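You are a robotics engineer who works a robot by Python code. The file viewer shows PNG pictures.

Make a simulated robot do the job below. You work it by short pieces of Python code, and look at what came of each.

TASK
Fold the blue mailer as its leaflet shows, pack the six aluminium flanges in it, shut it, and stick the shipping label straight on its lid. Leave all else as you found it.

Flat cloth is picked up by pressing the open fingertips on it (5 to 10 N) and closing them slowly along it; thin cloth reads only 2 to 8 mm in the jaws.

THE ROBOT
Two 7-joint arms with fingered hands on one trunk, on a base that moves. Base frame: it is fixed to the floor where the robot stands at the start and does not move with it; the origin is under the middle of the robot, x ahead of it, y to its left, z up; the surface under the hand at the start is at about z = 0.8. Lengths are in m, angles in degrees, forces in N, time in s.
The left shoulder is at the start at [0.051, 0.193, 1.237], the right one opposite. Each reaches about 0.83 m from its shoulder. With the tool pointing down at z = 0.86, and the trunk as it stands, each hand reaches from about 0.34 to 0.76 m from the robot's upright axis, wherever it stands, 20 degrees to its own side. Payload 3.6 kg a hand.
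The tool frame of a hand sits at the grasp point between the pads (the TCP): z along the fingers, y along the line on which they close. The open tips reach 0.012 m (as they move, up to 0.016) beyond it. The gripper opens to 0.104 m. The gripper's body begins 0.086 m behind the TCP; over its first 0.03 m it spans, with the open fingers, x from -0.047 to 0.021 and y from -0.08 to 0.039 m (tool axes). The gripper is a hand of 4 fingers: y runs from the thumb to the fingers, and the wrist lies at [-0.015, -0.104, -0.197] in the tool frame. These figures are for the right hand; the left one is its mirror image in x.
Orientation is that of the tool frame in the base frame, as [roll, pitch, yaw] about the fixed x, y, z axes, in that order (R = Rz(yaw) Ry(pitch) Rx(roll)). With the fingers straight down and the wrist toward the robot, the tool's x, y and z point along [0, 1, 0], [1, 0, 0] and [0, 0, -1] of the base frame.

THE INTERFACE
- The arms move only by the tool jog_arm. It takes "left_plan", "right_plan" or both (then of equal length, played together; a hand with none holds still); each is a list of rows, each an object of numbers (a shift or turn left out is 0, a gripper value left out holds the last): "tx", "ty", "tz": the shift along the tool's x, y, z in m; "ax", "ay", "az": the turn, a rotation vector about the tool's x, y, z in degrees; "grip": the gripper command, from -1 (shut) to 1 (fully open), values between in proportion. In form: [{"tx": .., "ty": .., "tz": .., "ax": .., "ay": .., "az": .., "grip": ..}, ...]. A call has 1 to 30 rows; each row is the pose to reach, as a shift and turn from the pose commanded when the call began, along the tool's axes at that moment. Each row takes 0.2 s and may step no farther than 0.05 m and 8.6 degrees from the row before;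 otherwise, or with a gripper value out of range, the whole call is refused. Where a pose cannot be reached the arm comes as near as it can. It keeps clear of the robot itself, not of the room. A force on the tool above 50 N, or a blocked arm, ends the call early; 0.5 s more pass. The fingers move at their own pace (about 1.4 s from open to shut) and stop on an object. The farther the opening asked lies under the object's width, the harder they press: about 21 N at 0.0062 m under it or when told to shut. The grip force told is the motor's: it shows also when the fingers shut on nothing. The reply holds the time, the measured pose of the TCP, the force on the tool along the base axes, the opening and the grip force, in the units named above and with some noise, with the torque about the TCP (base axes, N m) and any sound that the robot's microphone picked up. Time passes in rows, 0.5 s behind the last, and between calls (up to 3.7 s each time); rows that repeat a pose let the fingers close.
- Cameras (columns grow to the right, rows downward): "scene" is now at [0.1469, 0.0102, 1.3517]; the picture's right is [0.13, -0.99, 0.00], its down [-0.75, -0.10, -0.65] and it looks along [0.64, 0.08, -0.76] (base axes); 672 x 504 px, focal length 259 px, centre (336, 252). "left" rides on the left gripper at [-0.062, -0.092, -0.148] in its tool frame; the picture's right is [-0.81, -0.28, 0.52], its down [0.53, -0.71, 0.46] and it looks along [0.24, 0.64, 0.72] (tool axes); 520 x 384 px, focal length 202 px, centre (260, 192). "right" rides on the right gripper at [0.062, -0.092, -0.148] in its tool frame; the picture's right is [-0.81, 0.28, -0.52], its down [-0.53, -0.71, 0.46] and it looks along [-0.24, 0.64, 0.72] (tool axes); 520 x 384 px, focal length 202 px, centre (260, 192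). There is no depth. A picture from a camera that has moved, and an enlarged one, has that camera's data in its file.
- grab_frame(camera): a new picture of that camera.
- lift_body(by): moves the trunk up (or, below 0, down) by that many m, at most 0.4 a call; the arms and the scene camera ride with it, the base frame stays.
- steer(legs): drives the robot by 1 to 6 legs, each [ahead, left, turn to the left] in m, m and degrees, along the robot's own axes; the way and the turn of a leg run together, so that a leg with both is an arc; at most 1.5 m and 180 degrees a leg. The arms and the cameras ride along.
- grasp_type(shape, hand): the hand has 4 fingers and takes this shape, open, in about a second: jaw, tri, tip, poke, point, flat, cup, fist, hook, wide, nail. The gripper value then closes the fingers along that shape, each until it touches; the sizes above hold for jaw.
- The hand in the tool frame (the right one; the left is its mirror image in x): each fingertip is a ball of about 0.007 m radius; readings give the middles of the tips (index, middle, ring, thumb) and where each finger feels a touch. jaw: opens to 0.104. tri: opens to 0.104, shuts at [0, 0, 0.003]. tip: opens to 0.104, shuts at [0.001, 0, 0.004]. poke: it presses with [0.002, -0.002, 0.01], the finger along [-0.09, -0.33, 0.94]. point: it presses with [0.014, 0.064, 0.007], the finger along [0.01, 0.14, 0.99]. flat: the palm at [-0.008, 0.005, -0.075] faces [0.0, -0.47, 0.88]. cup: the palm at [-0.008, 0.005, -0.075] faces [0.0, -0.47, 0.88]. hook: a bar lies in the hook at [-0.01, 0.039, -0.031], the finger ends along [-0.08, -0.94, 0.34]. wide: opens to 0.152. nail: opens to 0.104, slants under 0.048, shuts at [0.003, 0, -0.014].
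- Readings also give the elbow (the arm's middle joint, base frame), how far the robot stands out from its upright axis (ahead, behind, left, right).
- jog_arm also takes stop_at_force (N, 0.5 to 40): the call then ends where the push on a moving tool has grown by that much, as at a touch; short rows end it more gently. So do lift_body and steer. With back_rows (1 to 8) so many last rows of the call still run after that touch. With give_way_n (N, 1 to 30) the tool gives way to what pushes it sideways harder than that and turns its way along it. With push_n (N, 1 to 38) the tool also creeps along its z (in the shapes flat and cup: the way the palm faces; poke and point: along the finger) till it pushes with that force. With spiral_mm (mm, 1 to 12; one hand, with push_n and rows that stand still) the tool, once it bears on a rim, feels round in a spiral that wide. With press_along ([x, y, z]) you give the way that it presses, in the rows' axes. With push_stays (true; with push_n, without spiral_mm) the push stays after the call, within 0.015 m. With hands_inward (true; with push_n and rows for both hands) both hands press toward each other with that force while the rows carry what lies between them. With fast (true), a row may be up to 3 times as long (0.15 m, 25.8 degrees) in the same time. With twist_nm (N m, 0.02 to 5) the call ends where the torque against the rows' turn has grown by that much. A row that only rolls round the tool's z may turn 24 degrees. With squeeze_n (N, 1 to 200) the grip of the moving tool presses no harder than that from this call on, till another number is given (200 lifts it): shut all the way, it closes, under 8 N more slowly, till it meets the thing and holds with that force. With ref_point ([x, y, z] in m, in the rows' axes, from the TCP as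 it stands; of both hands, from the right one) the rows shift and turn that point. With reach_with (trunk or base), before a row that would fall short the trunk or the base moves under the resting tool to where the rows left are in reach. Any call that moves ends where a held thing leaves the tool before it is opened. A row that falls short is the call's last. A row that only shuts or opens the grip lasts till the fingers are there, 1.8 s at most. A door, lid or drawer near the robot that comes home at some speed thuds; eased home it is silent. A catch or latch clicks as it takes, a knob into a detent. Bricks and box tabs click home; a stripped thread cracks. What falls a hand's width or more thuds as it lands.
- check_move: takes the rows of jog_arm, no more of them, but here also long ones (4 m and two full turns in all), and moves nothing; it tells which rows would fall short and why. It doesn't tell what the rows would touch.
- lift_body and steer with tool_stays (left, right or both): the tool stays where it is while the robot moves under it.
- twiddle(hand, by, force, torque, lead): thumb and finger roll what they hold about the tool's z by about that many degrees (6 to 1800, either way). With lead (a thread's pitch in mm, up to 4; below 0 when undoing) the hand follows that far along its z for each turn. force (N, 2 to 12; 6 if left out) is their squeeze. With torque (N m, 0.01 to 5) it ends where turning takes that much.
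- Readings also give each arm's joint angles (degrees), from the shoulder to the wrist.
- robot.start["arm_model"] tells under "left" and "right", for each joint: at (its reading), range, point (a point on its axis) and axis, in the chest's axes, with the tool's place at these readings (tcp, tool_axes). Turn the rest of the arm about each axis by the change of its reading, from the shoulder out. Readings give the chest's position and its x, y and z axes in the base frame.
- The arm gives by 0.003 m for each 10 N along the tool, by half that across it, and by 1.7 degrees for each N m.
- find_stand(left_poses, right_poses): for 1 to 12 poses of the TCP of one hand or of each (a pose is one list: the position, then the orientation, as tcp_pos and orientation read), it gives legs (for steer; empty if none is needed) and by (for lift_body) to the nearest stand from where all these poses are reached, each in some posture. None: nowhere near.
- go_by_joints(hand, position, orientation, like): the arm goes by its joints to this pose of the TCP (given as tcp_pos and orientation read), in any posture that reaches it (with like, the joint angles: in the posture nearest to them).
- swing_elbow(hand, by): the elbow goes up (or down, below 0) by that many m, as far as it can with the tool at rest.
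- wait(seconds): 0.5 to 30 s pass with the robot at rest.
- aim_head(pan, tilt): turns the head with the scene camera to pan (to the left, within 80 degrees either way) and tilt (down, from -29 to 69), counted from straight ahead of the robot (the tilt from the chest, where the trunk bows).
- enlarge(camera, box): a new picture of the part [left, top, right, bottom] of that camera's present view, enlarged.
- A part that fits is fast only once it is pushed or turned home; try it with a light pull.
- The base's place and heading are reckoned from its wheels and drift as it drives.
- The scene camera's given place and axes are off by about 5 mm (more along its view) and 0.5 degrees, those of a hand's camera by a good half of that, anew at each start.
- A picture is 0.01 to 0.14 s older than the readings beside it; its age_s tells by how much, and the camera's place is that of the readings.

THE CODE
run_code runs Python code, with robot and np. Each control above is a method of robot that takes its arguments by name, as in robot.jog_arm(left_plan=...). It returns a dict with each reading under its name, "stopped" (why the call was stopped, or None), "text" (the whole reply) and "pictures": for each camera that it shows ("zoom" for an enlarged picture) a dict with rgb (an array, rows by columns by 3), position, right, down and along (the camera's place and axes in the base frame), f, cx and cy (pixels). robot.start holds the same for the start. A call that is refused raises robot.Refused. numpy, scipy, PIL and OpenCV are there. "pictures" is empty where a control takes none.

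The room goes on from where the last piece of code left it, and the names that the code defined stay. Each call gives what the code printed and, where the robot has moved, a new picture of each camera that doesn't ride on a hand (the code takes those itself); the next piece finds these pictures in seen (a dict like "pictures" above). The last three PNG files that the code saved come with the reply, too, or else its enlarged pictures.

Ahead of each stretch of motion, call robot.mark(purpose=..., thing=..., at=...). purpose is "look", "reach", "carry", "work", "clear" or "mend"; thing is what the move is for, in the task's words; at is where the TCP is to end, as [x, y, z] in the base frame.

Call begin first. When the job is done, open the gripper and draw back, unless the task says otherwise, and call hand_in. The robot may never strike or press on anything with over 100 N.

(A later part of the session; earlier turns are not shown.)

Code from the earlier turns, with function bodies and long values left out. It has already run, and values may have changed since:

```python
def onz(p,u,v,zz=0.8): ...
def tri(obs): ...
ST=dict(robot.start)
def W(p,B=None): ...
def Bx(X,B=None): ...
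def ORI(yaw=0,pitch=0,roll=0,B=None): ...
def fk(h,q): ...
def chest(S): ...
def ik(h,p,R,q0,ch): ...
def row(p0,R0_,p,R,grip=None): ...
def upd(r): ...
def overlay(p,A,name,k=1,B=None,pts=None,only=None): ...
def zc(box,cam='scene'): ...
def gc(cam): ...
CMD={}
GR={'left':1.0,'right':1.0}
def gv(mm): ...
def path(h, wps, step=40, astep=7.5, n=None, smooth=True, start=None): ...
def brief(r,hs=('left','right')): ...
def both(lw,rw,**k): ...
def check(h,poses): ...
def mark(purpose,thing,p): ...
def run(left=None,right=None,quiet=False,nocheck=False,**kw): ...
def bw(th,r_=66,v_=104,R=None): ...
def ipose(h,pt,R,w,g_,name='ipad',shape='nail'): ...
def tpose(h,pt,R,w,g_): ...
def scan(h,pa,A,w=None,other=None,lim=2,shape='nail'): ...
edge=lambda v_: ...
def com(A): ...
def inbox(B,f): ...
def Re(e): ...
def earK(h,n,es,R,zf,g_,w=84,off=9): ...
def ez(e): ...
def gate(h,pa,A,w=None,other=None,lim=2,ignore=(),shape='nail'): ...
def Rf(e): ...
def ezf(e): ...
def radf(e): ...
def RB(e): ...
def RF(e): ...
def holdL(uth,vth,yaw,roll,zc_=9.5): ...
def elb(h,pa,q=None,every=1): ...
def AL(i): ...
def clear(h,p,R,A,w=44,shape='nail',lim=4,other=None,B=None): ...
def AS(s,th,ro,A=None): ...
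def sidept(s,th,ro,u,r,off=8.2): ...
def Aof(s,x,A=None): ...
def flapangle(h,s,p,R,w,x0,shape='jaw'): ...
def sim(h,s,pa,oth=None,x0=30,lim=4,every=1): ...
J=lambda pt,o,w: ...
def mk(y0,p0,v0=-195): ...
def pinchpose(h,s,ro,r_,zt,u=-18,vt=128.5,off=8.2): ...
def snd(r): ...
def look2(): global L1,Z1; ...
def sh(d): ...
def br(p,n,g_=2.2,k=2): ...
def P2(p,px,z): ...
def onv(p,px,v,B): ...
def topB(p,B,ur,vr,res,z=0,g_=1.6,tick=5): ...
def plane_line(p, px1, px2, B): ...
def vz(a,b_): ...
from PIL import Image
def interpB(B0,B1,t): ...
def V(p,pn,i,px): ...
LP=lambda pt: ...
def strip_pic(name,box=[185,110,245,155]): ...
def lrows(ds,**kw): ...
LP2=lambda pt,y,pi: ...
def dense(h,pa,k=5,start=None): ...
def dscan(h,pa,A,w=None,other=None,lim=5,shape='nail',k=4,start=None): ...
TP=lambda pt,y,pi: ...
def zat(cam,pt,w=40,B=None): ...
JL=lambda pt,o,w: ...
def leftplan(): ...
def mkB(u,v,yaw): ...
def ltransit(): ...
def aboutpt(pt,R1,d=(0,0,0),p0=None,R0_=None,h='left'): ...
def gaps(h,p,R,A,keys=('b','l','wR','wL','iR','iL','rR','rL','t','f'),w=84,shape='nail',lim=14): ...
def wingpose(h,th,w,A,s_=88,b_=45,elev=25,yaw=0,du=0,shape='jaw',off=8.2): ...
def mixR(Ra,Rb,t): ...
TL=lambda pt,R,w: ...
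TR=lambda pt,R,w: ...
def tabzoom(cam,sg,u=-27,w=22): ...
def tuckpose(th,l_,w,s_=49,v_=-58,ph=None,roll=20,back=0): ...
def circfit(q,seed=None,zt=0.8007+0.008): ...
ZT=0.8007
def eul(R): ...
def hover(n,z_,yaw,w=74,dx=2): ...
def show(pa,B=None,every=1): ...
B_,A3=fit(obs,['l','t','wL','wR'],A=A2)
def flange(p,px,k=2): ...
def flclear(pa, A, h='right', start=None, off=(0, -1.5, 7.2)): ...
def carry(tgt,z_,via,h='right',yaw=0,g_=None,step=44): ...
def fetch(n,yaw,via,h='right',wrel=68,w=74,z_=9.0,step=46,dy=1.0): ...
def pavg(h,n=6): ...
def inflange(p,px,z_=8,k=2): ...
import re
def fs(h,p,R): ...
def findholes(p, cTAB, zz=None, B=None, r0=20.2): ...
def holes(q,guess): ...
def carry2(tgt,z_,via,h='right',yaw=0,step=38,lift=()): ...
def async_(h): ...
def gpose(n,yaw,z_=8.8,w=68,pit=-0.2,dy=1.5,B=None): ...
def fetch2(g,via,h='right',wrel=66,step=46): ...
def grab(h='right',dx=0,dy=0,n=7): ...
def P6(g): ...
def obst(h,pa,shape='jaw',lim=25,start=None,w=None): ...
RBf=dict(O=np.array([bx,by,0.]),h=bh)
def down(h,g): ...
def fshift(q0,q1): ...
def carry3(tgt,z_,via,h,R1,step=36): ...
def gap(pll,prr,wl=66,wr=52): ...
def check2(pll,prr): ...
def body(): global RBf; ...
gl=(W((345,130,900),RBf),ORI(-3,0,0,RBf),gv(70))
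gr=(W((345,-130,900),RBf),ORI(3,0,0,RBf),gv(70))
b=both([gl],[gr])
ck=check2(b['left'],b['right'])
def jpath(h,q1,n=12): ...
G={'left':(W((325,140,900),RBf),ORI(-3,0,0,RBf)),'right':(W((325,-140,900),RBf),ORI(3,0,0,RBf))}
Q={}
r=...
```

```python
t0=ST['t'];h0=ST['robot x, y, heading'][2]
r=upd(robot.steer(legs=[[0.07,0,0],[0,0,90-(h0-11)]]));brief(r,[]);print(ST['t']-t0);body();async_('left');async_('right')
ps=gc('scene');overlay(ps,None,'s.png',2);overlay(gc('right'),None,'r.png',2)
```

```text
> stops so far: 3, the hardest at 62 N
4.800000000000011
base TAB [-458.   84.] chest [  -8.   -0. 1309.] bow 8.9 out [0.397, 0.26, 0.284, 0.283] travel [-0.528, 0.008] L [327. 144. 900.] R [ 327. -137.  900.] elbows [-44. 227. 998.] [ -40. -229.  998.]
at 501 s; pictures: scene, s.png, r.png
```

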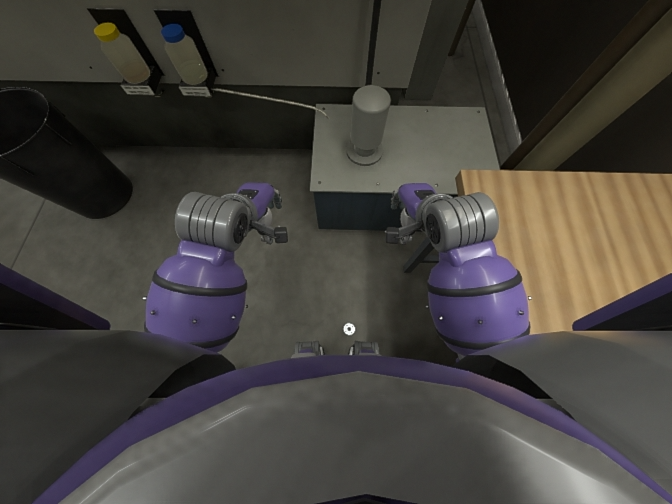

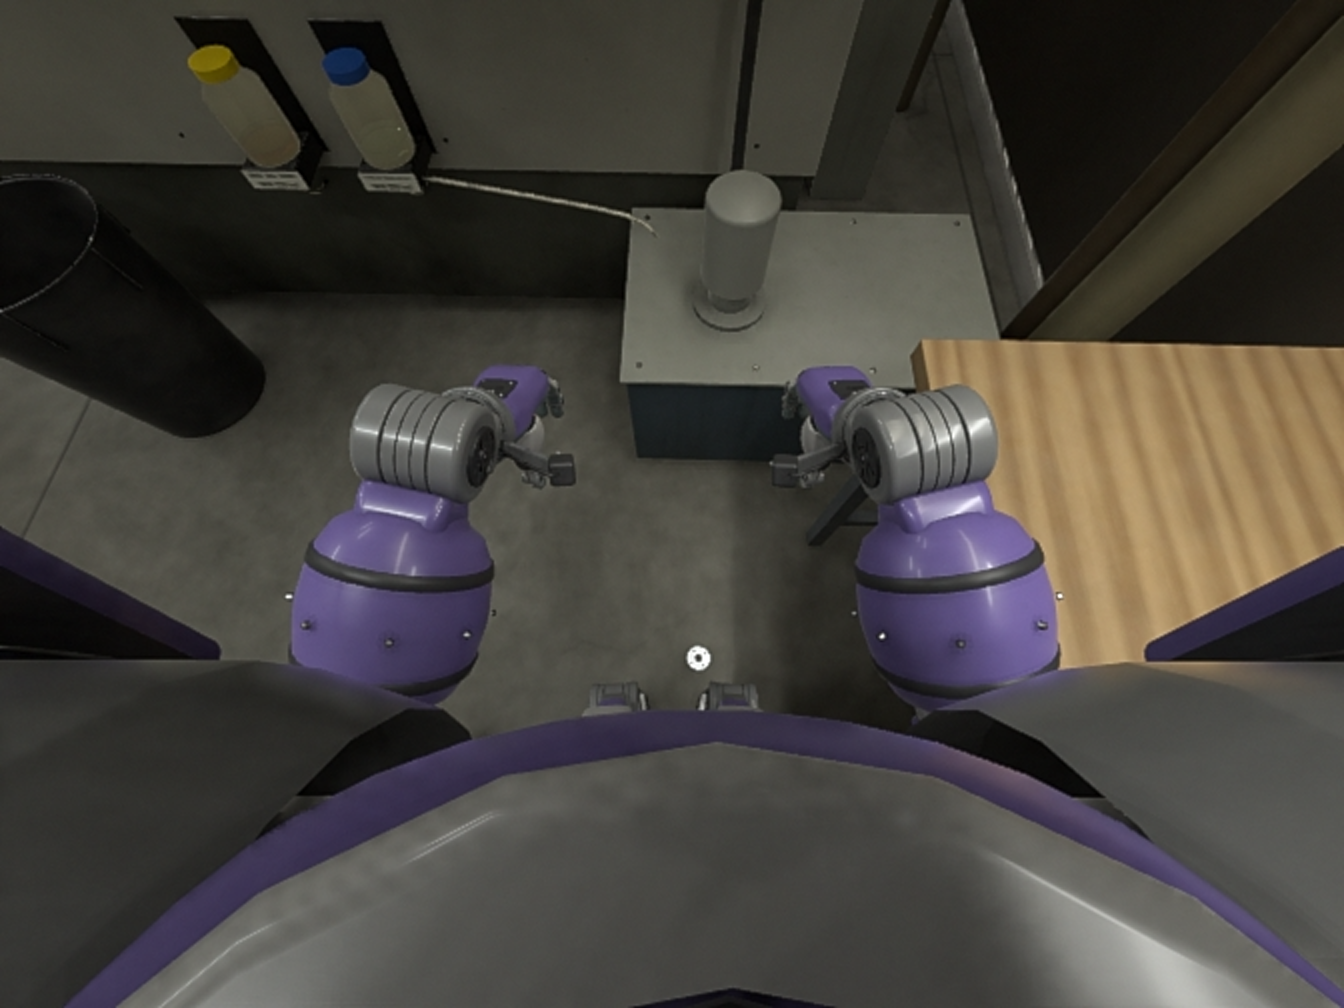

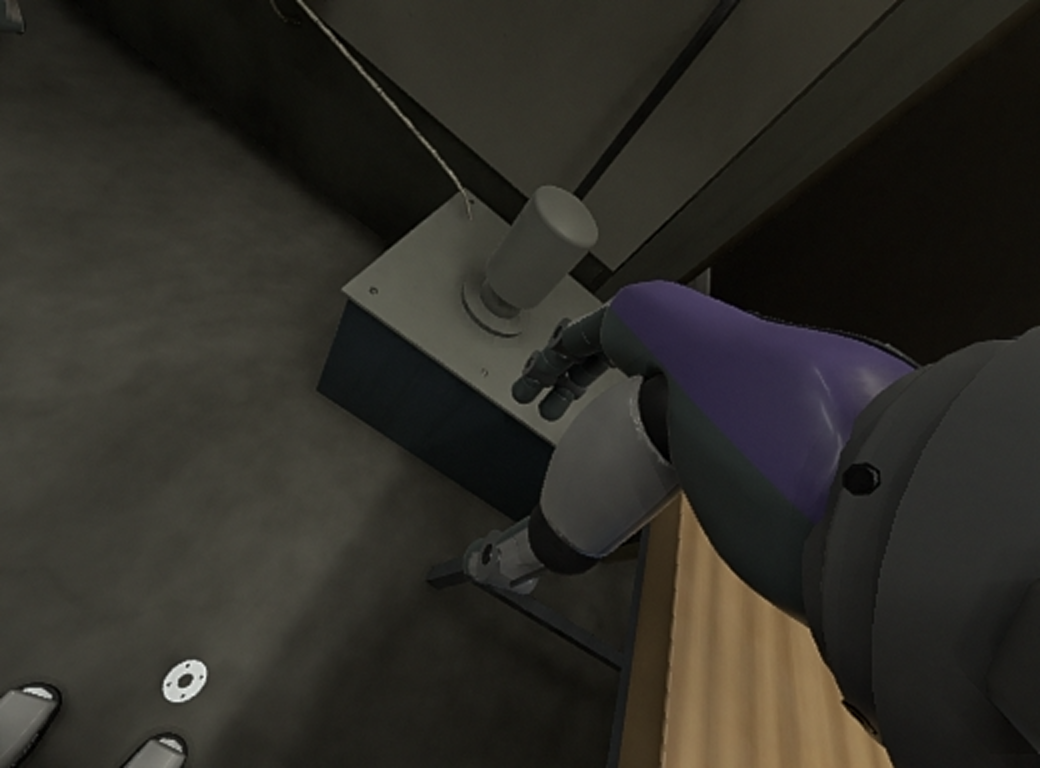

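```python
pr=gc('right')
print([Bx(onz(ps,x/2,y/2,ZT),RBf).round() for x,y in[(922,342),(928,385)]],[Bx(onz(pr,x/2,y/2,ZT),RBf).round() for x,y in[(682,500),(664,760)]])
print('leg foot',Bx(onz(ps,815/2,545/2,0),RBf).round(),'pedestal',Bx(onz(ps,640/2,458/2,0),RBf).round())
X,e=tri([(ps,698.5/2,657.5/2),(pr,185.5/2,681/2)]);print('flange',Bx(X,RBf).round(1),e)
for by in(-.16,-.12):
    r=upd(robot.lift_body(by=by));brief(r,[]);body()
    if r['stopped'] or ST['stands out'][3]>.31 or ST['stands out'][2]>.31: break
ps=gc('scene');overlay(ps,None,'s.png',2);overlay(gc('right'),None,'r.png',2);print(Bx(ps['position'],RBf))
```

```text
[array([ 540., -349.,  801.]), array([ 469., -346.,  801.])] [array([ 458., -346.,  801.]), array([ 266., -345.,  801.])]
leg foot [ 477. -399.    0.] pedestal [744. 100.   0.]
flange [162.6 -63.3 111.3] [0.00030374871386526053, 0.0003037487138653103]
  > stops so far: 3, the hardest at 62 N
base TAB [-458.   84.] chest [  61.    0. 1145.] bow 30.5 out [0.397, 0.268, 0.275, 0.272] travel [-0.368, 0.168] L [327. 143. 742.] R [ 326. -137.  741.] elbows [-48. 220. 852.] [ -46. -216.  850.]
  > stops so far: 3, the hardest at 62 N
base TAB [-458.   84.] chest [  83.   -0. 1033.] bow 36.8 out [0.397, 0.292, 0.265, 0.26] travel [-0.248, 0.288] L [326. 142. 618.] R [ 328. -136.  619.] elbows [-57. 211. 747.] [ -55. -207.  747.]
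[ 184.7782   -0.3142 1108.1663]
at 506 s; pictures: scene, s.png, r.png
```

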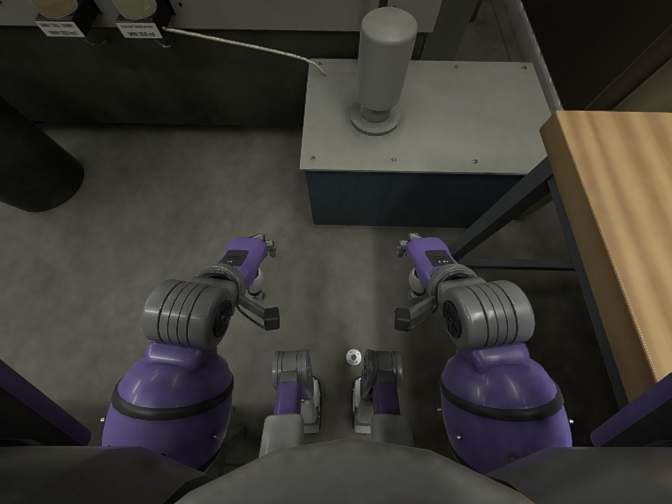

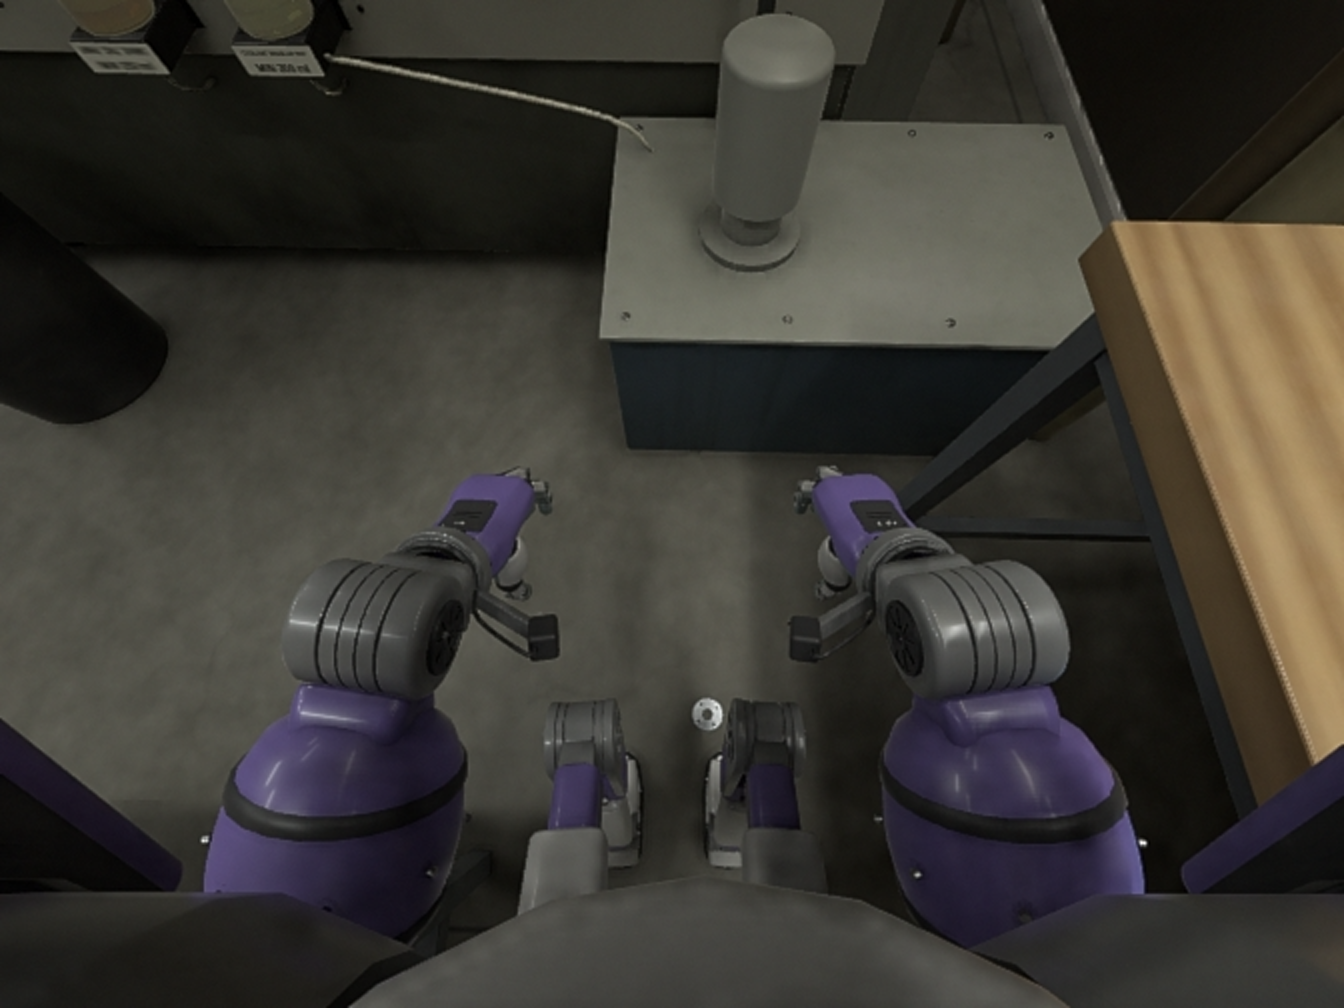

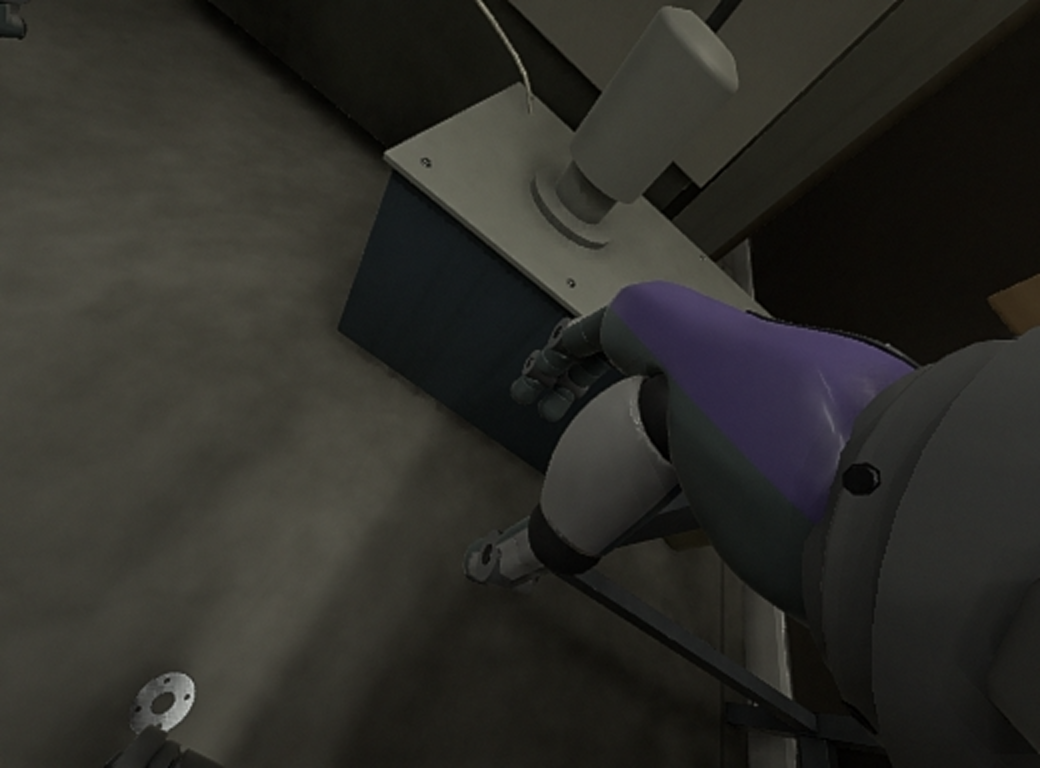

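```python
psA=zc([333,342,373,372]);prA=zc([61,334,103,368],'right');RB_A=dict(RBf)
r=upd(robot.lift_body(by=-0.245));brief(r,[]);body();async_('left');async_('right')
ps=gc('scene');overlay(ps,None,'s.png',2);pr=gc('right');overlay(pr,None,'r.png',2);pl=gc('left');overlay(pl,None,'l.png',2);print(Bx(ps['position'],RBf))
```

```text
> stops so far: 3, the hardest at 62 N
  > the left hand was carried 0.013 m aside
  > the right hand was carried 0.013 m aside
base TAB [-458.   84.] chest [151.   1. 792.] bow 47.6 out [0.442, 0.29, 0.263, 0.26] travel [-0.003, 0.533] L [314. 141. 339.] R [ 316. -136.  339.] elbows [-36. 210. 534.] [ -36. -200.  537.]
[261.3479  -0.0826 856.3663]
at 509 s; pictures: scene, s.png, r.png, l.png
```

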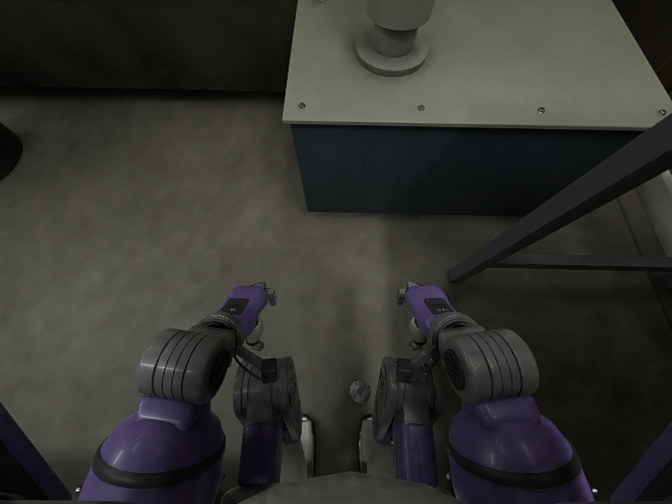

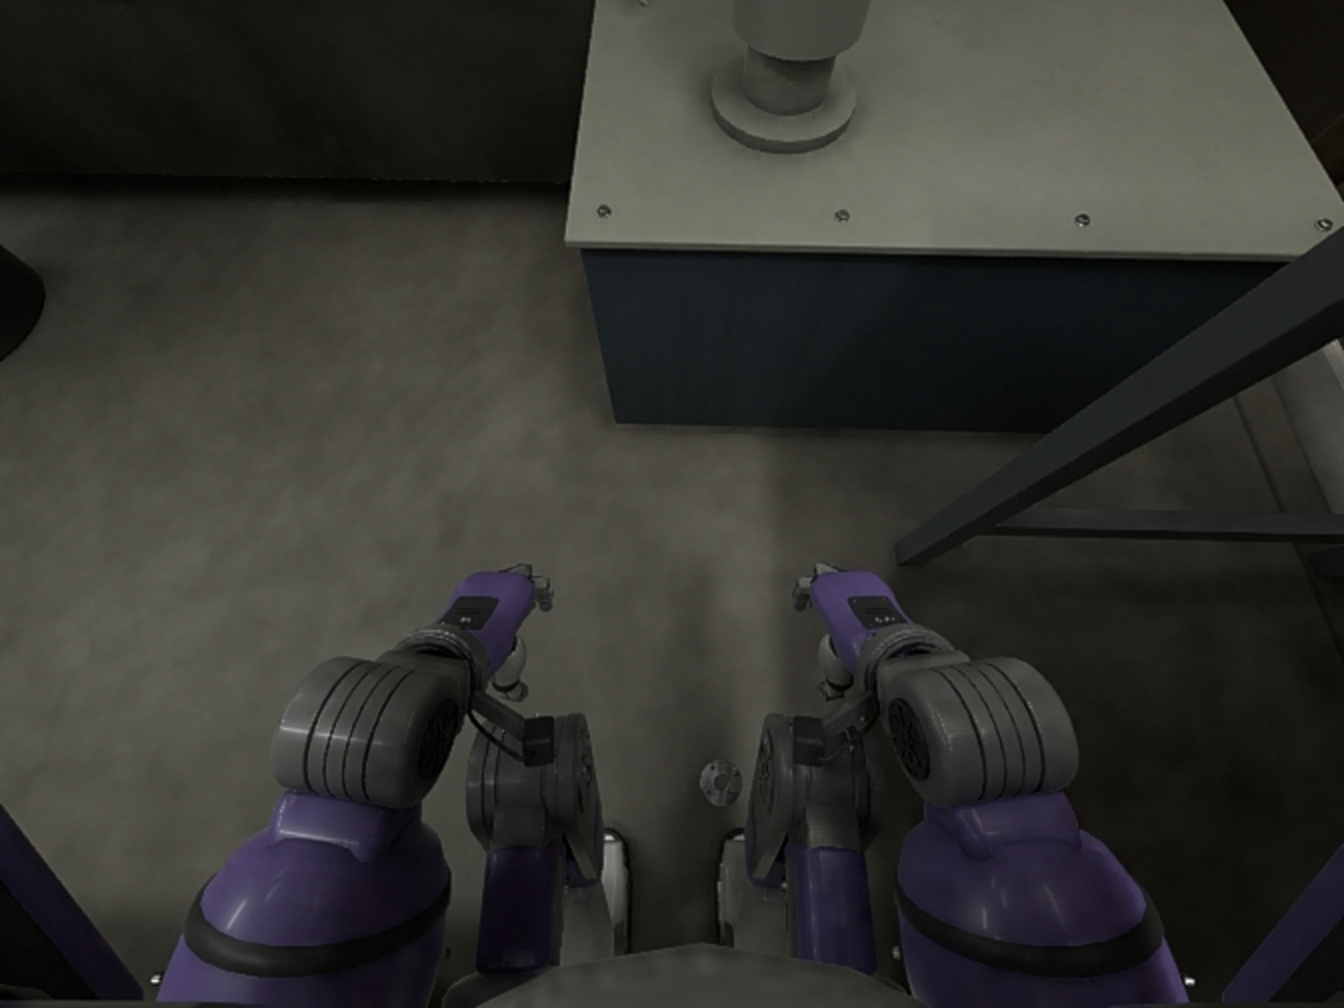

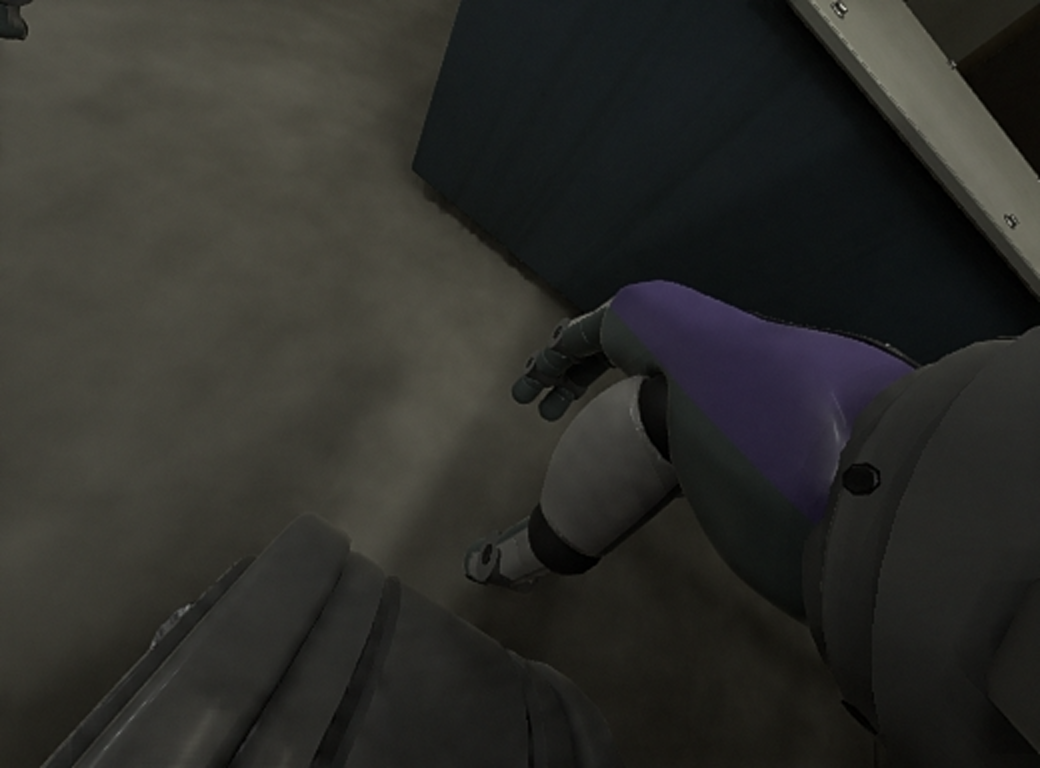

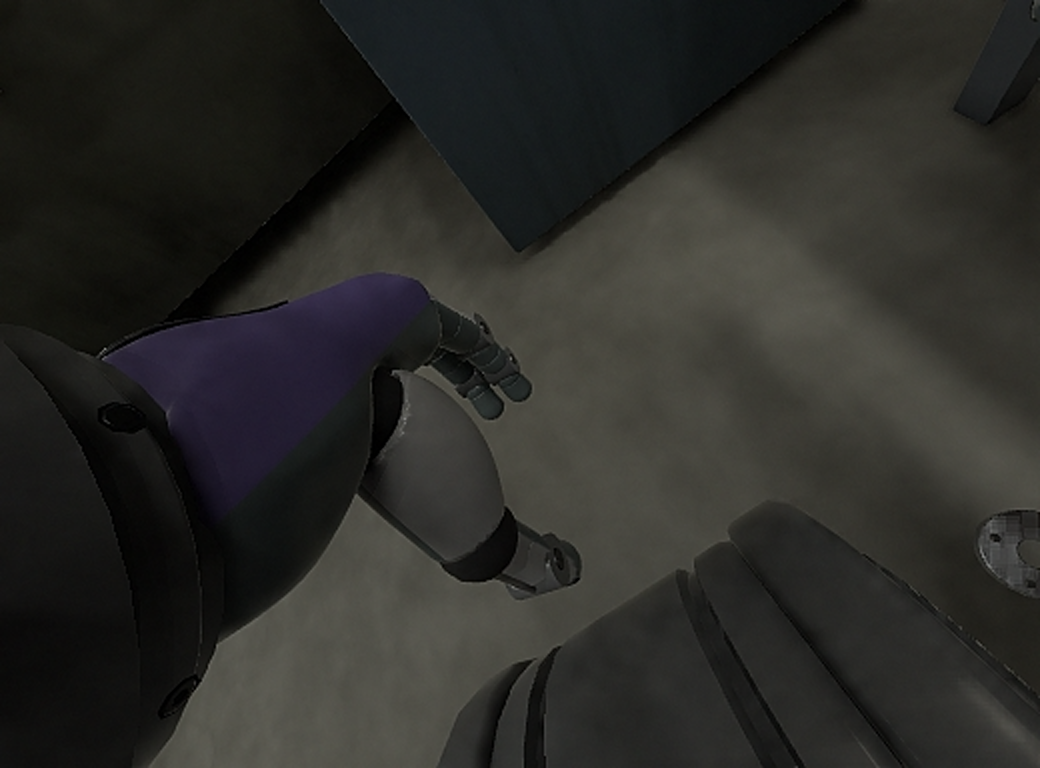

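```python
def gam(q,name,k=2,g=.55):
    im=(np.clip((q['rgb']/255.)**g,0,1)*255).astype(np.uint8);Image.fromarray(im).resize((im.shape[1]*k,im.shape[0]*k),Image.BICUBIC).save(name)
zs=zc([335,372,385,409.5]);zl=zc([460,244,520,304],'left');gam(zs,'z.png',1);gam(zl,'z2.png',1)
zk=zc([220,330,452,504]);gam(zk,'s.png')
print(zl['rgb'].shape)
```

```text
(384, 520, 3)
at 509 s; pictures: z.png, z2.png, s.png
```

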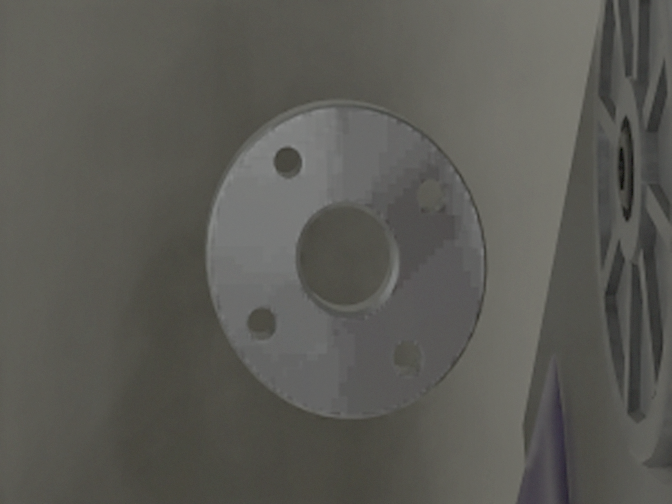

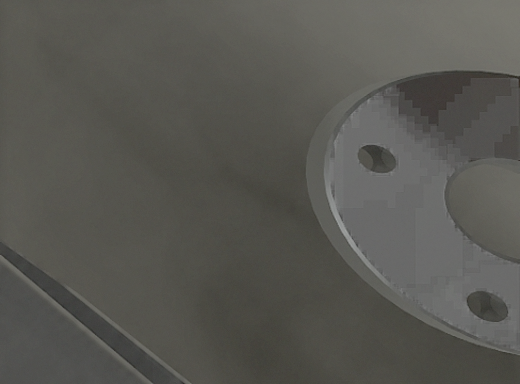

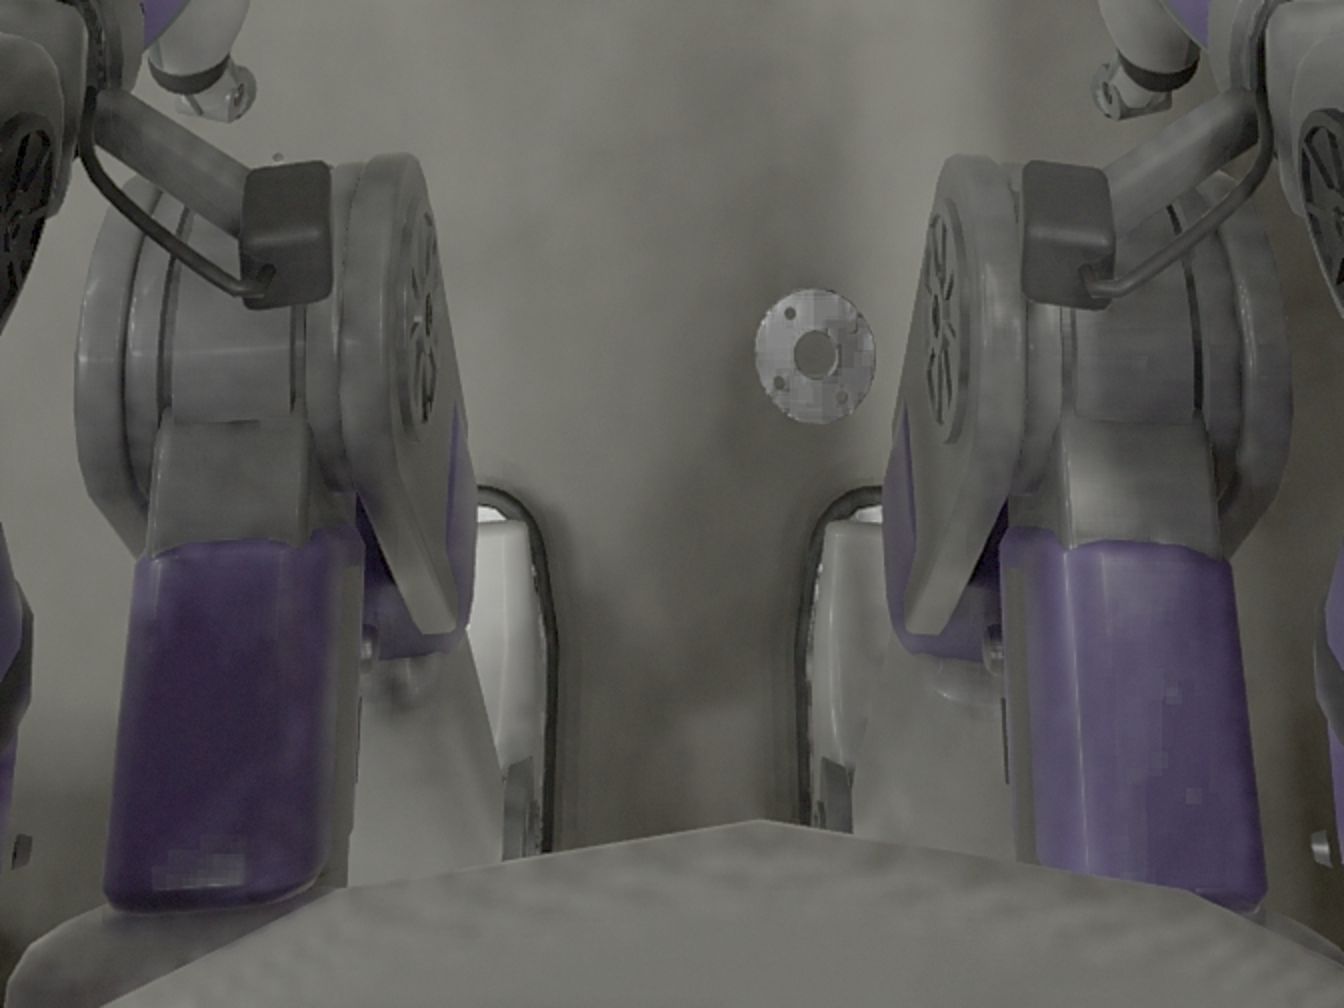

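```python
for a,b_ in(((287,161),(377,159)),((261,322),(487,306))):
    X,e=tri([(zs,*a),(zl,*b_)]);print(Bx(X,RBf).round(1),np.round(e,4))
for z_ in(.09,.1,.108,.115):
    Pq=np.array([Bx(onz(zs,*q,z_),RBf) for q in[(287,161),(430,195),(406,358),(261,322)]]);print(z_,Pq.mean(0).round(1),np.linalg.norm(Pq-Pq.mean(0),axis=1).mean().round(2))
print('knee hub',[Bx(onz(zk,935/2,318/2,z_),RBf).round() for z_ in(.25,.3,.35)],'front',[Bx(onz(zk,975/2,155/2,z_),RBf).round() for z_ in(.25,.3,.35)],'outer',[Bx(onz(zk,1292/2,390/2,z_),RBf).round() for z_ in(.3,.35,.4)])
def cm(h,p,R):
    r=robot.check_move(**{h+'_plan':[row(*CMD[h],p,R)]});return r['text'].split('\n')[0]
for pt,o in[((161,-63,111),(0,0,0)),((161,-63,111),(-90,0,0)),((161,-63,111),(180,0,0)),((161,-63,111),(0,-60,0)),((240,-63,120),(0,-70,0)),((240,-200,111),(60,0,0)),((330,-200,111),(0,0,0)),((380,-200,10),(0,0,0)),((400,-100,10),(0,0,0))]:
    print(pt,o,cm('right',W(pt,RBf),ORI(*o,RBf))[:330])
```

```text
[178.4 -54.3  90.1] [0.0002 0.0002]
[150.2 -48.6  89.8] [0.0003 0.0003]
0.09 [161.5 -65.5  90. ] 20.26
0.1 [162.8 -64.7 100. ] 19.99
0.108 [163.9 -64.  108. ] 19.78
0.115 [164.8 -63.4 115. ] 19.6
knee hub [array([194., -95., 250.]), array([200., -88., 300.]), array([205., -80., 350.])] front [array([ 249., -113.,  250.]), array([ 250., -104.,  300.]), array([251., -95., 350.])] outer [array([ 180., -203.,  300.]), array([ 187., -185.,  350.]), array([ 194., -167.,  400.])]
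(161, -63, 111) (0, 0, 0) right hand would fall short: row 1 (row 1: the arm would meet the robot's body; short by 0.237 m and 9.0 degrees; no clear posture reaches the last pose from here; it does with the base 0.141 m ahead and 0.141 to the left; with reach_with the robot looks for a place from which the rows are in reach)
(161, -63, 111) (-90, 0, 0) right hand would fall short: row 1 (row 1: the arm would meet the robot's body; short by 0.25 m and 83.0 degrees; no clear posture reaches the last pose from here; it does with the base 0.212 m ahead and 0.212 to the left; with reach_with the robot looks for a place from which the rows are in reach)
(161, -63, 111) (180, 0, 0) right hand would fall short: row 1 (row 1: the arm would meet the robot's body; short by 0.222 m and 138.0 degrees; no clear posture reaches the last pose from here; it does with the base 0.0 m ahead and 0.1 to the left; with reach_with the robot looks for a place from which the rows are in reach)
(161, -63, 111) (0, -60, 0) right hand would fall short: row 1 (row 1: the arm would meet the robot's body; short by 0.187 m and 33.0 degrees; no clear posture reaches the last pose from here; it does with the base -0.071 m ahead and 0.071 to the left; with reach_with the robot looks for a place from which the rows are in reach)
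(240, -63, 120) (0, -70, 0) right hand would fall short: row 1 (row 1: the arm would meet the robot's body; short by 0.023 m and 6.0 degrees; no clear posture reaches the last pose from here; it does with the base 0.0 m ahead and 0.1 to the left; with reach_with the robot looks for a place from which the rows are in reach)
(240, -200, 111) (60, 0, 0) right hand would fall short: row 1 (row 1: the arm would meet the robot's body; short by 0.202 m and 47.0 degrees; another posture of the arm reaches the last pose; with reach_with the robot looks for a place from which the rows are in reach)
(330, -200, 111) (0, 0, 0) right hand would fall short: row 1 (row 1: the arm would meet the robot's body; short by 0.179 m and 9.0 degrees; another posture of the arm reaches the last pose; with reach_with the robot looks for a place from which the rows are in reach)
(380, -200, 10) (0, 0, 0) right hand would fall short: row 1 (row 1: the arm would meet the robot's body; short by 0.266 m and 9.0 degrees; another posture of the arm reaches the last pose; with reach_with the robot looks for a place from which the rows are in reach)
(400, -100, 10) (0, 0, 0) right hand would fall short: row 1 (row 1: the arm would meet the robot's body; short by 0.241 m and 7.0 degrees; no clear posture reaches the last pose from here; with reach_with the robot looks for a place from which the rows are in reach)
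at 509 s; pictures: scene
```

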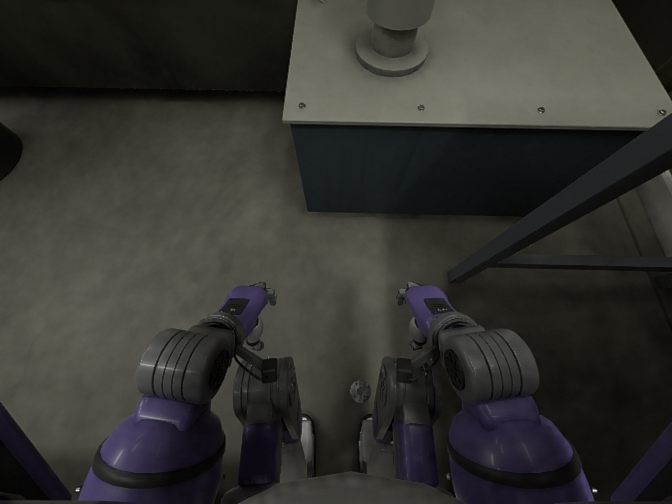

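```python
import time
def okp(h,p,R):
    t=cm(h,p,R)
    if t.startswith('every'): return 'OK'
    if 'another posture of the arm reaches' in t: return 'post'
    m=re.search(r'trunk moved by ([-\d.]+)',t)
    if m: return 'tr'+m.group(1)
    m=re.search(r'base ([-\d.]+) m ahead and ([-\d.]+)',t)
    if m: return '(%d,%d)'%(float(m.group(1))*1000,float(m.group(2))*1000)
    return t[-130:-70] if 'lean' in t else '--'
t0=time.time()
for h in('left','right'):
    for yaw in range(-195,-44,15):
        print(h,yaw,[okp(h,W((161.5,-65.5,z_),RBf),ORI(yaw,0,0,RBf)) for z_ in(93,130)])
print(time.time()-t0)
```

```text
left -195 ['(0,-450)', '(-71,-71)']
left -180 ['(0,-450)', '(-71,-71)']
left -165 ['(0,-450)', '(-100,0)']
left -150 ['(0,-450)', '(-100,0)']
left -135 ['(0,-450)', '(-71,71)']
left -120 ['(-141,-141)', '(-71,71)']
left -105 ['(-141,-141)', '(-71,71)']
left -90 ['(-200,0)', '(-200,0)']
left -75 ['(-200,0)', '(-200,0)']
left -60 ['(-200,0)', '(-200,0)']
left -45 ['(-212,-212)', '(-300,0)']
right -195 ['(0,200)', '(0,100)']
right -180 ['(0,200)', '(-71,71)']
right -165 ['(0,200)', '(-71,71)']
right -150 ['(0,200)', '(-71,71)']
right -135 ['(0,200)', '(-100,0)']
right -120 ['(0,200)', '(-141,141)']
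right -105 ['(0,300)', '(212,212)']
right -90 ['(0,300)', '(212,212)']
right -75 ['(0,300)', '(212,212)']
right -60 ['(0,300)', '(212,212)']
right -45 ['(0,300)', '(141,141)']
44.876293420791626
at 509 s; pictures: scene
```

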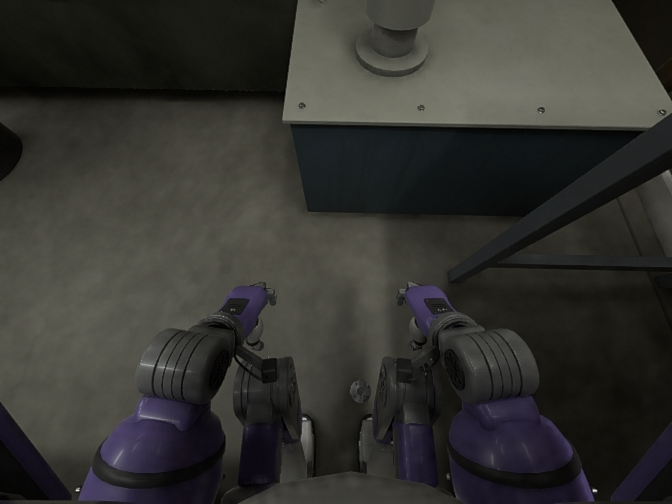

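```python
def bis(f,lo,hi,n=6):
    # f(hi) ok, f(lo) not
    if not f(hi): return None
    if f(lo): return lo
    for _ in range(n):
        m=(lo+hi)/2
        if f(m): hi=m
        else: lo=m
    return round(hi,1)
good=lambda h,pt,o:okp(h,W(pt,RBf),ORI(*o,RBf)) in('OK','post')
for xy,o in[((150,-215),(90,0,0)),((200,-180),(120,0,0)),((245,-60),(-150,0,0)),((150,-260),(90,0,0)),((150,-300),(90,0,0))]:
    print(xy,o,bis(lambda z_:good('right',(*xy,z_),o),40,150))
```

```text
(150, -215) (90, 0, 0) 107.0
(200, -180) (120, 0, 0) 107.0
(245, -60) (-150, 0, 0) 107.0
(150, -260) (90, 0, 0) 105.3
(150, -300) (90, 0, 0) 40
at 509 s; pictures: scene
```

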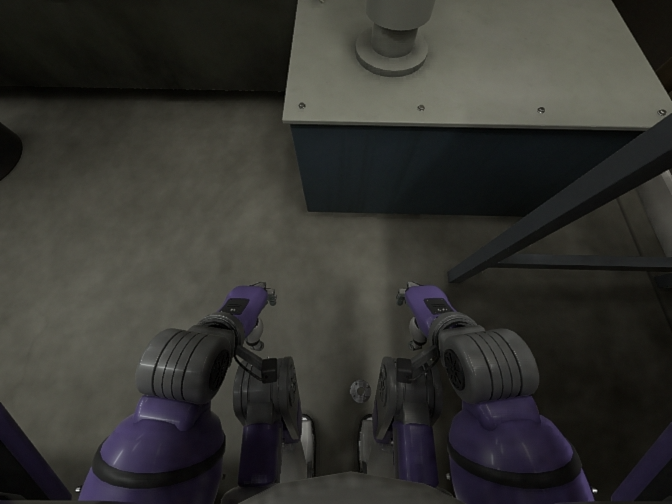

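```python
t0=time.time()
def tipposeRB(h,pt,o,tip):
    R=ORI(*o,RBf);return W(pt,RBf)-R@(np.array(tip)*([1,1,1] if h=='right' else [-1,1,1]))/1000,R
# thumb as the lowest tip (hand from the front, fingers toward the robot), or index as the lowest
for name,tip,os_ in(('thumb',(0,-42,3),[(y,p,0) for y in(180,-150,150,120,90) for p in(25,45,65)]),('index',(9,42,4),[(y,p,0) for y in(0,30,-30,-60,-90) for p in(-55,-75,-95)])):
    for o in os_:
        print(name,o,okp('right',*tipposeRB('right',(161.5,-65.5,106),o,tip)),end=' | ')
    print()
print(time.time()-t0)
```

```text
thumb (180, 25, 0) (-71,71) | thumb (180, 45, 0) -- | thumb (180, 65, 0) -- | thumb (-150, 25, 0) (0,200) | thumb (-150, 45, 0) -- | thumb (-150, 65, 0) -- | thumb (150, 25, 0) (-71,71) | thumb (150, 45, 0) -- | thumb (150, 65, 0) -- | thumb (120, 25, 0) (-71,71) | thumb (120, 45, 0) -- | thumb (120, 65, 0) -- | thumb (90, 25, 0) (0,100) | thumb (90, 45, 0) -- | thumb (90, 65, 0) -- | 
index (0, -55, 0) (-71,71) | index (0, -75, 0) (-71,71) | index (0, -95, 0) (212,212) | index (30, -55, 0) (-71,71) | index (30, -75, 0) (-71,71) | index (30, -95, 0) -- | index (-30, -55, 0) (0,100) | index (-30, -75, 0) (-71,71) | index (-30, -95, 0) -- | index (-60, -55, 0) (0,100) | index (-60, -75, 0) (-71,71) | index (-60, -95, 0) -- | index (-90, -55, 0) (0,100) | index (-90, -75, 0) (0,200) | index (-90, -95, 0) (-141,-141) | 
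29.582311391830444
at 509 s; pictures: scene
```

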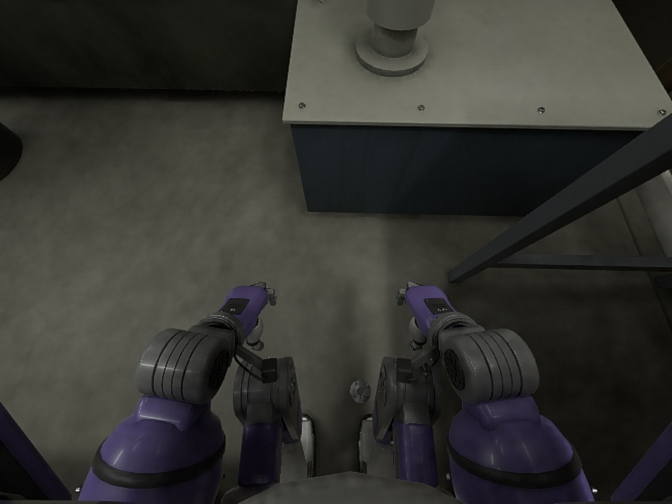

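```python
mark('mend','fallen aluminium flange',W((225,-65,110),RBf))
r=upd(robot.grasp_type(shape='point',hand='right'));GR['right']=1.0;brief(r,[]);print(ST['right_fingertips'],ST['right_grip_width'])
IT=np.array(ST['right_fingertips'][0])*1000
for yaw in(135,150,165,180,-165,-150,-135,-120):
    print(yaw,[okp('right',*tipposeRB('right',(161.5,-65.5,106),(yaw,p_,0),IT)) for p_ in(-10,0,10,20,30)])
```

```text
> stops so far: 3, the hardest at 62 N
[[0.0143, 0.0678, -0.0015], [-0.0089, -0.0071, -0.055], [-0.025, -0.0093, -0.0593], [0.0177, 0.033, -0.0261]] 0.0
135 ['post', 'post', 'post', 'post', '--']
150 ['post', 'post', 'post', 'OK', '--']
165 ['post', 'post', 'OK', 'OK', '--']
180 ['tr0.05', 'post', 'OK', '(141,141)', '--']
-165 ['(0,100)', 'post', 'post', '(212,212)', '--']
-150 ['(-71,71)', '(-71,71)', '(0,200)', '--', '--']
-135 ['(-71,71)', '(-141,141)', '(0,200)', '--', '--']
-120 ['(0,300)', '(0,300)', '(0,300)', '(0,300)', '--']
at 511 s; pictures: scene
```

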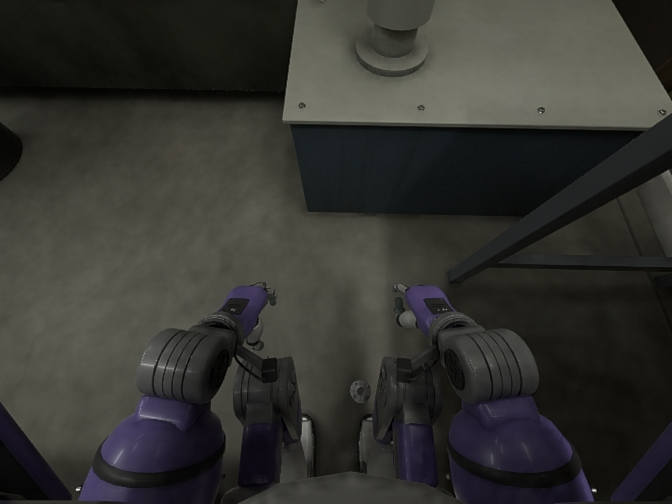

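```python
goodt=lambda pt,o:okp('right',*tipposeRB('right',pt,o,IT)) in('OK','post')
for o in((150,10,0),(150,20,0),(135,10,0),(150,-10,0)):
    print(o,bis(lambda z_:goodt((161.5,-65.5,z_),o),85,110,5))
for pt in((150,-60),(140,-55),(185,-90),(200,-130),(205,-170),(220,-75),(250,-85),(270,-90)):
    print(pt,[okp('right',*tipposeRB('right',(*pt,105),o,IT)) for o in((150,10,0),(150,-5,0),(125,5,0))])
```

```text
(150, 10, 0) 102.2
(150, 20, 0) 99.1
(135, 10, 0) 102.2
(150, -10, 0) 101.4
(150, -60) ['post', 'post', 'post']
(140, -55) ['post', 'post', 'post']
(185, -90) ['OK', 'post', 'post']
(200, -130) ['OK', 'OK', 'OK']
(205, -170) ['OK', 'OK', 'OK']
(220, -75) ['OK', 'post', 'post']
(250, -85) ['OK', 'OK', 'OK']
(270, -90) ['OK', 'OK', 'OK']
at 511 s; pictures: scene
```

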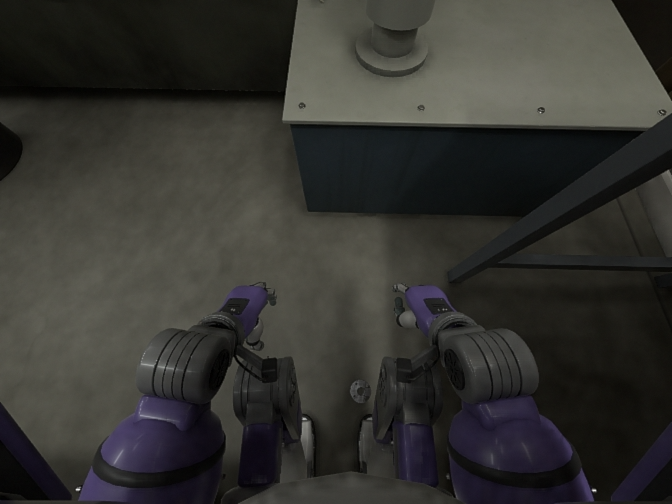

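```python
async_('right')
O1=(152,12,0)
wp=[(W((375,-160,320),RBf),ORI(35,0,0,RBf)),(W((385,-180,250),RBf),ORI(85,0,0,RBf)),(W((340,-150,175),RBf),ORI(130,6,0,RBf)),tipposeRB('right',(215,-85,130),O1,IT),tipposeRB('right',(163,-66,112),O1,IT)]
pa=path('right',wp,step=36);print(len(pa),check('right',pa))
q=np.array(ST['right_joint angles'],float)
for i,(p,R,g_) in enumerate(pa):
    q,e,P=ik('right',p,R,q,chest(ST))
    if i%3==0 or i==len(pa)-1: print(i,Bx(p,RBf).round(),'elb',Bx(P[3],RBf).round(),'wr',Bx(P[5],RBf).round(),q.round(),round(e,1))
```

```text
22 every row is in reach
0 [ 333. -143.  336.] elb [ -24. -213.  528.] wr [ 262. -175.  546.] [  5.   5.  -6. 142.   2. -71.  -3.] 0.0
3 [ 373. -158.  323.] elb [   7. -245.  512.] wr [ 295. -225.  522.] [ 11.  10.   3. 134.  26. -66. -29.] 0.0
6 [ 381. -169.  299.] elb [  42. -263.  498.] wr [ 332. -262.  496.] [ 18.  13.   7. 124.  44. -73. -55.] 0.0
9 [ 385. -179.  264.] elb [  86. -269.  484.] wr [ 374. -284.  461.] [ 27.  14.   7. 111.  52. -83. -79.] 0.0
12 [ 380. -177.  230.] elb [ 128. -263.  474.] wr [ 412. -284.  424.] [  35.   13.    5.   97.   51.  -94. -101.] 0.0
15 [ 354. -160.  194.] elb [ 153. -244.  469.] wr [ 429. -256.  382.] [  40.   10.    1.   86.   45. -101. -122.] 0.0
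18 [ 312. -125.  140.] elb [ 179. -209.  465.] wr [ 429. -195.  318.] [  45.    4.   -5.   68.   33. -102. -142.] 0.0
21 [228. -84.  96.] elb [ 153. -178.  464.] wr [ 361. -138.  268.] [  40.   -2.   -8.   60.   24.  -95. -150.] 0.0
at 511 s; pictures: scene
```

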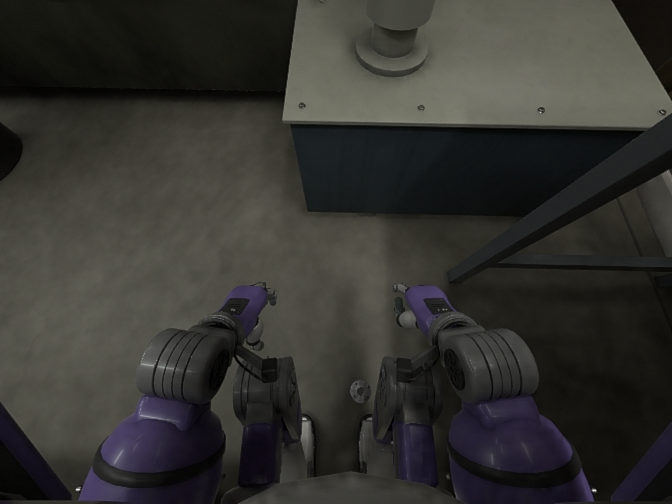

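```python
mark('mend','fallen aluminium flange',pa[-1][0])
r=run(right=pa,quiet=True);brief(r,[]);print(ST['right_contact_force'],r.get('right_touch'),ST['right_joint angles']);body();async_('right')
def itip(): return Bx(CMD['right'][0]+CMD['right'][1]@np.array(ST['right_fingertips'][0]),RBf).round(1)
print(itip())
pr=gc('right');gam(pr,'r.png');ps=gc('scene');gam(ps,'s.png')
```

```text
> right joints allow a turn about the tool's z of: [70.0, -50.0]
  > stops so far: 3, the hardest at 62 N
[0.0, -0.9, -0.8] None [54.2, 19.8, -59.4, 61.1, 69.6, -73.9, -130.8]
base TAB [-458.   84.] chest [151.   0. 790.] bow 47.6 out [0.442, 0.29, 0.263, 0.353] travel [-0.003, 0.533] L [314. 141. 338.] R [228. -85.  96.] elbows [-38. 205. 535.] [ 218. -274.  479.]
[166.5 -67.6 108.6]
at 516 s; pictures: scene, r.png, s.png
```

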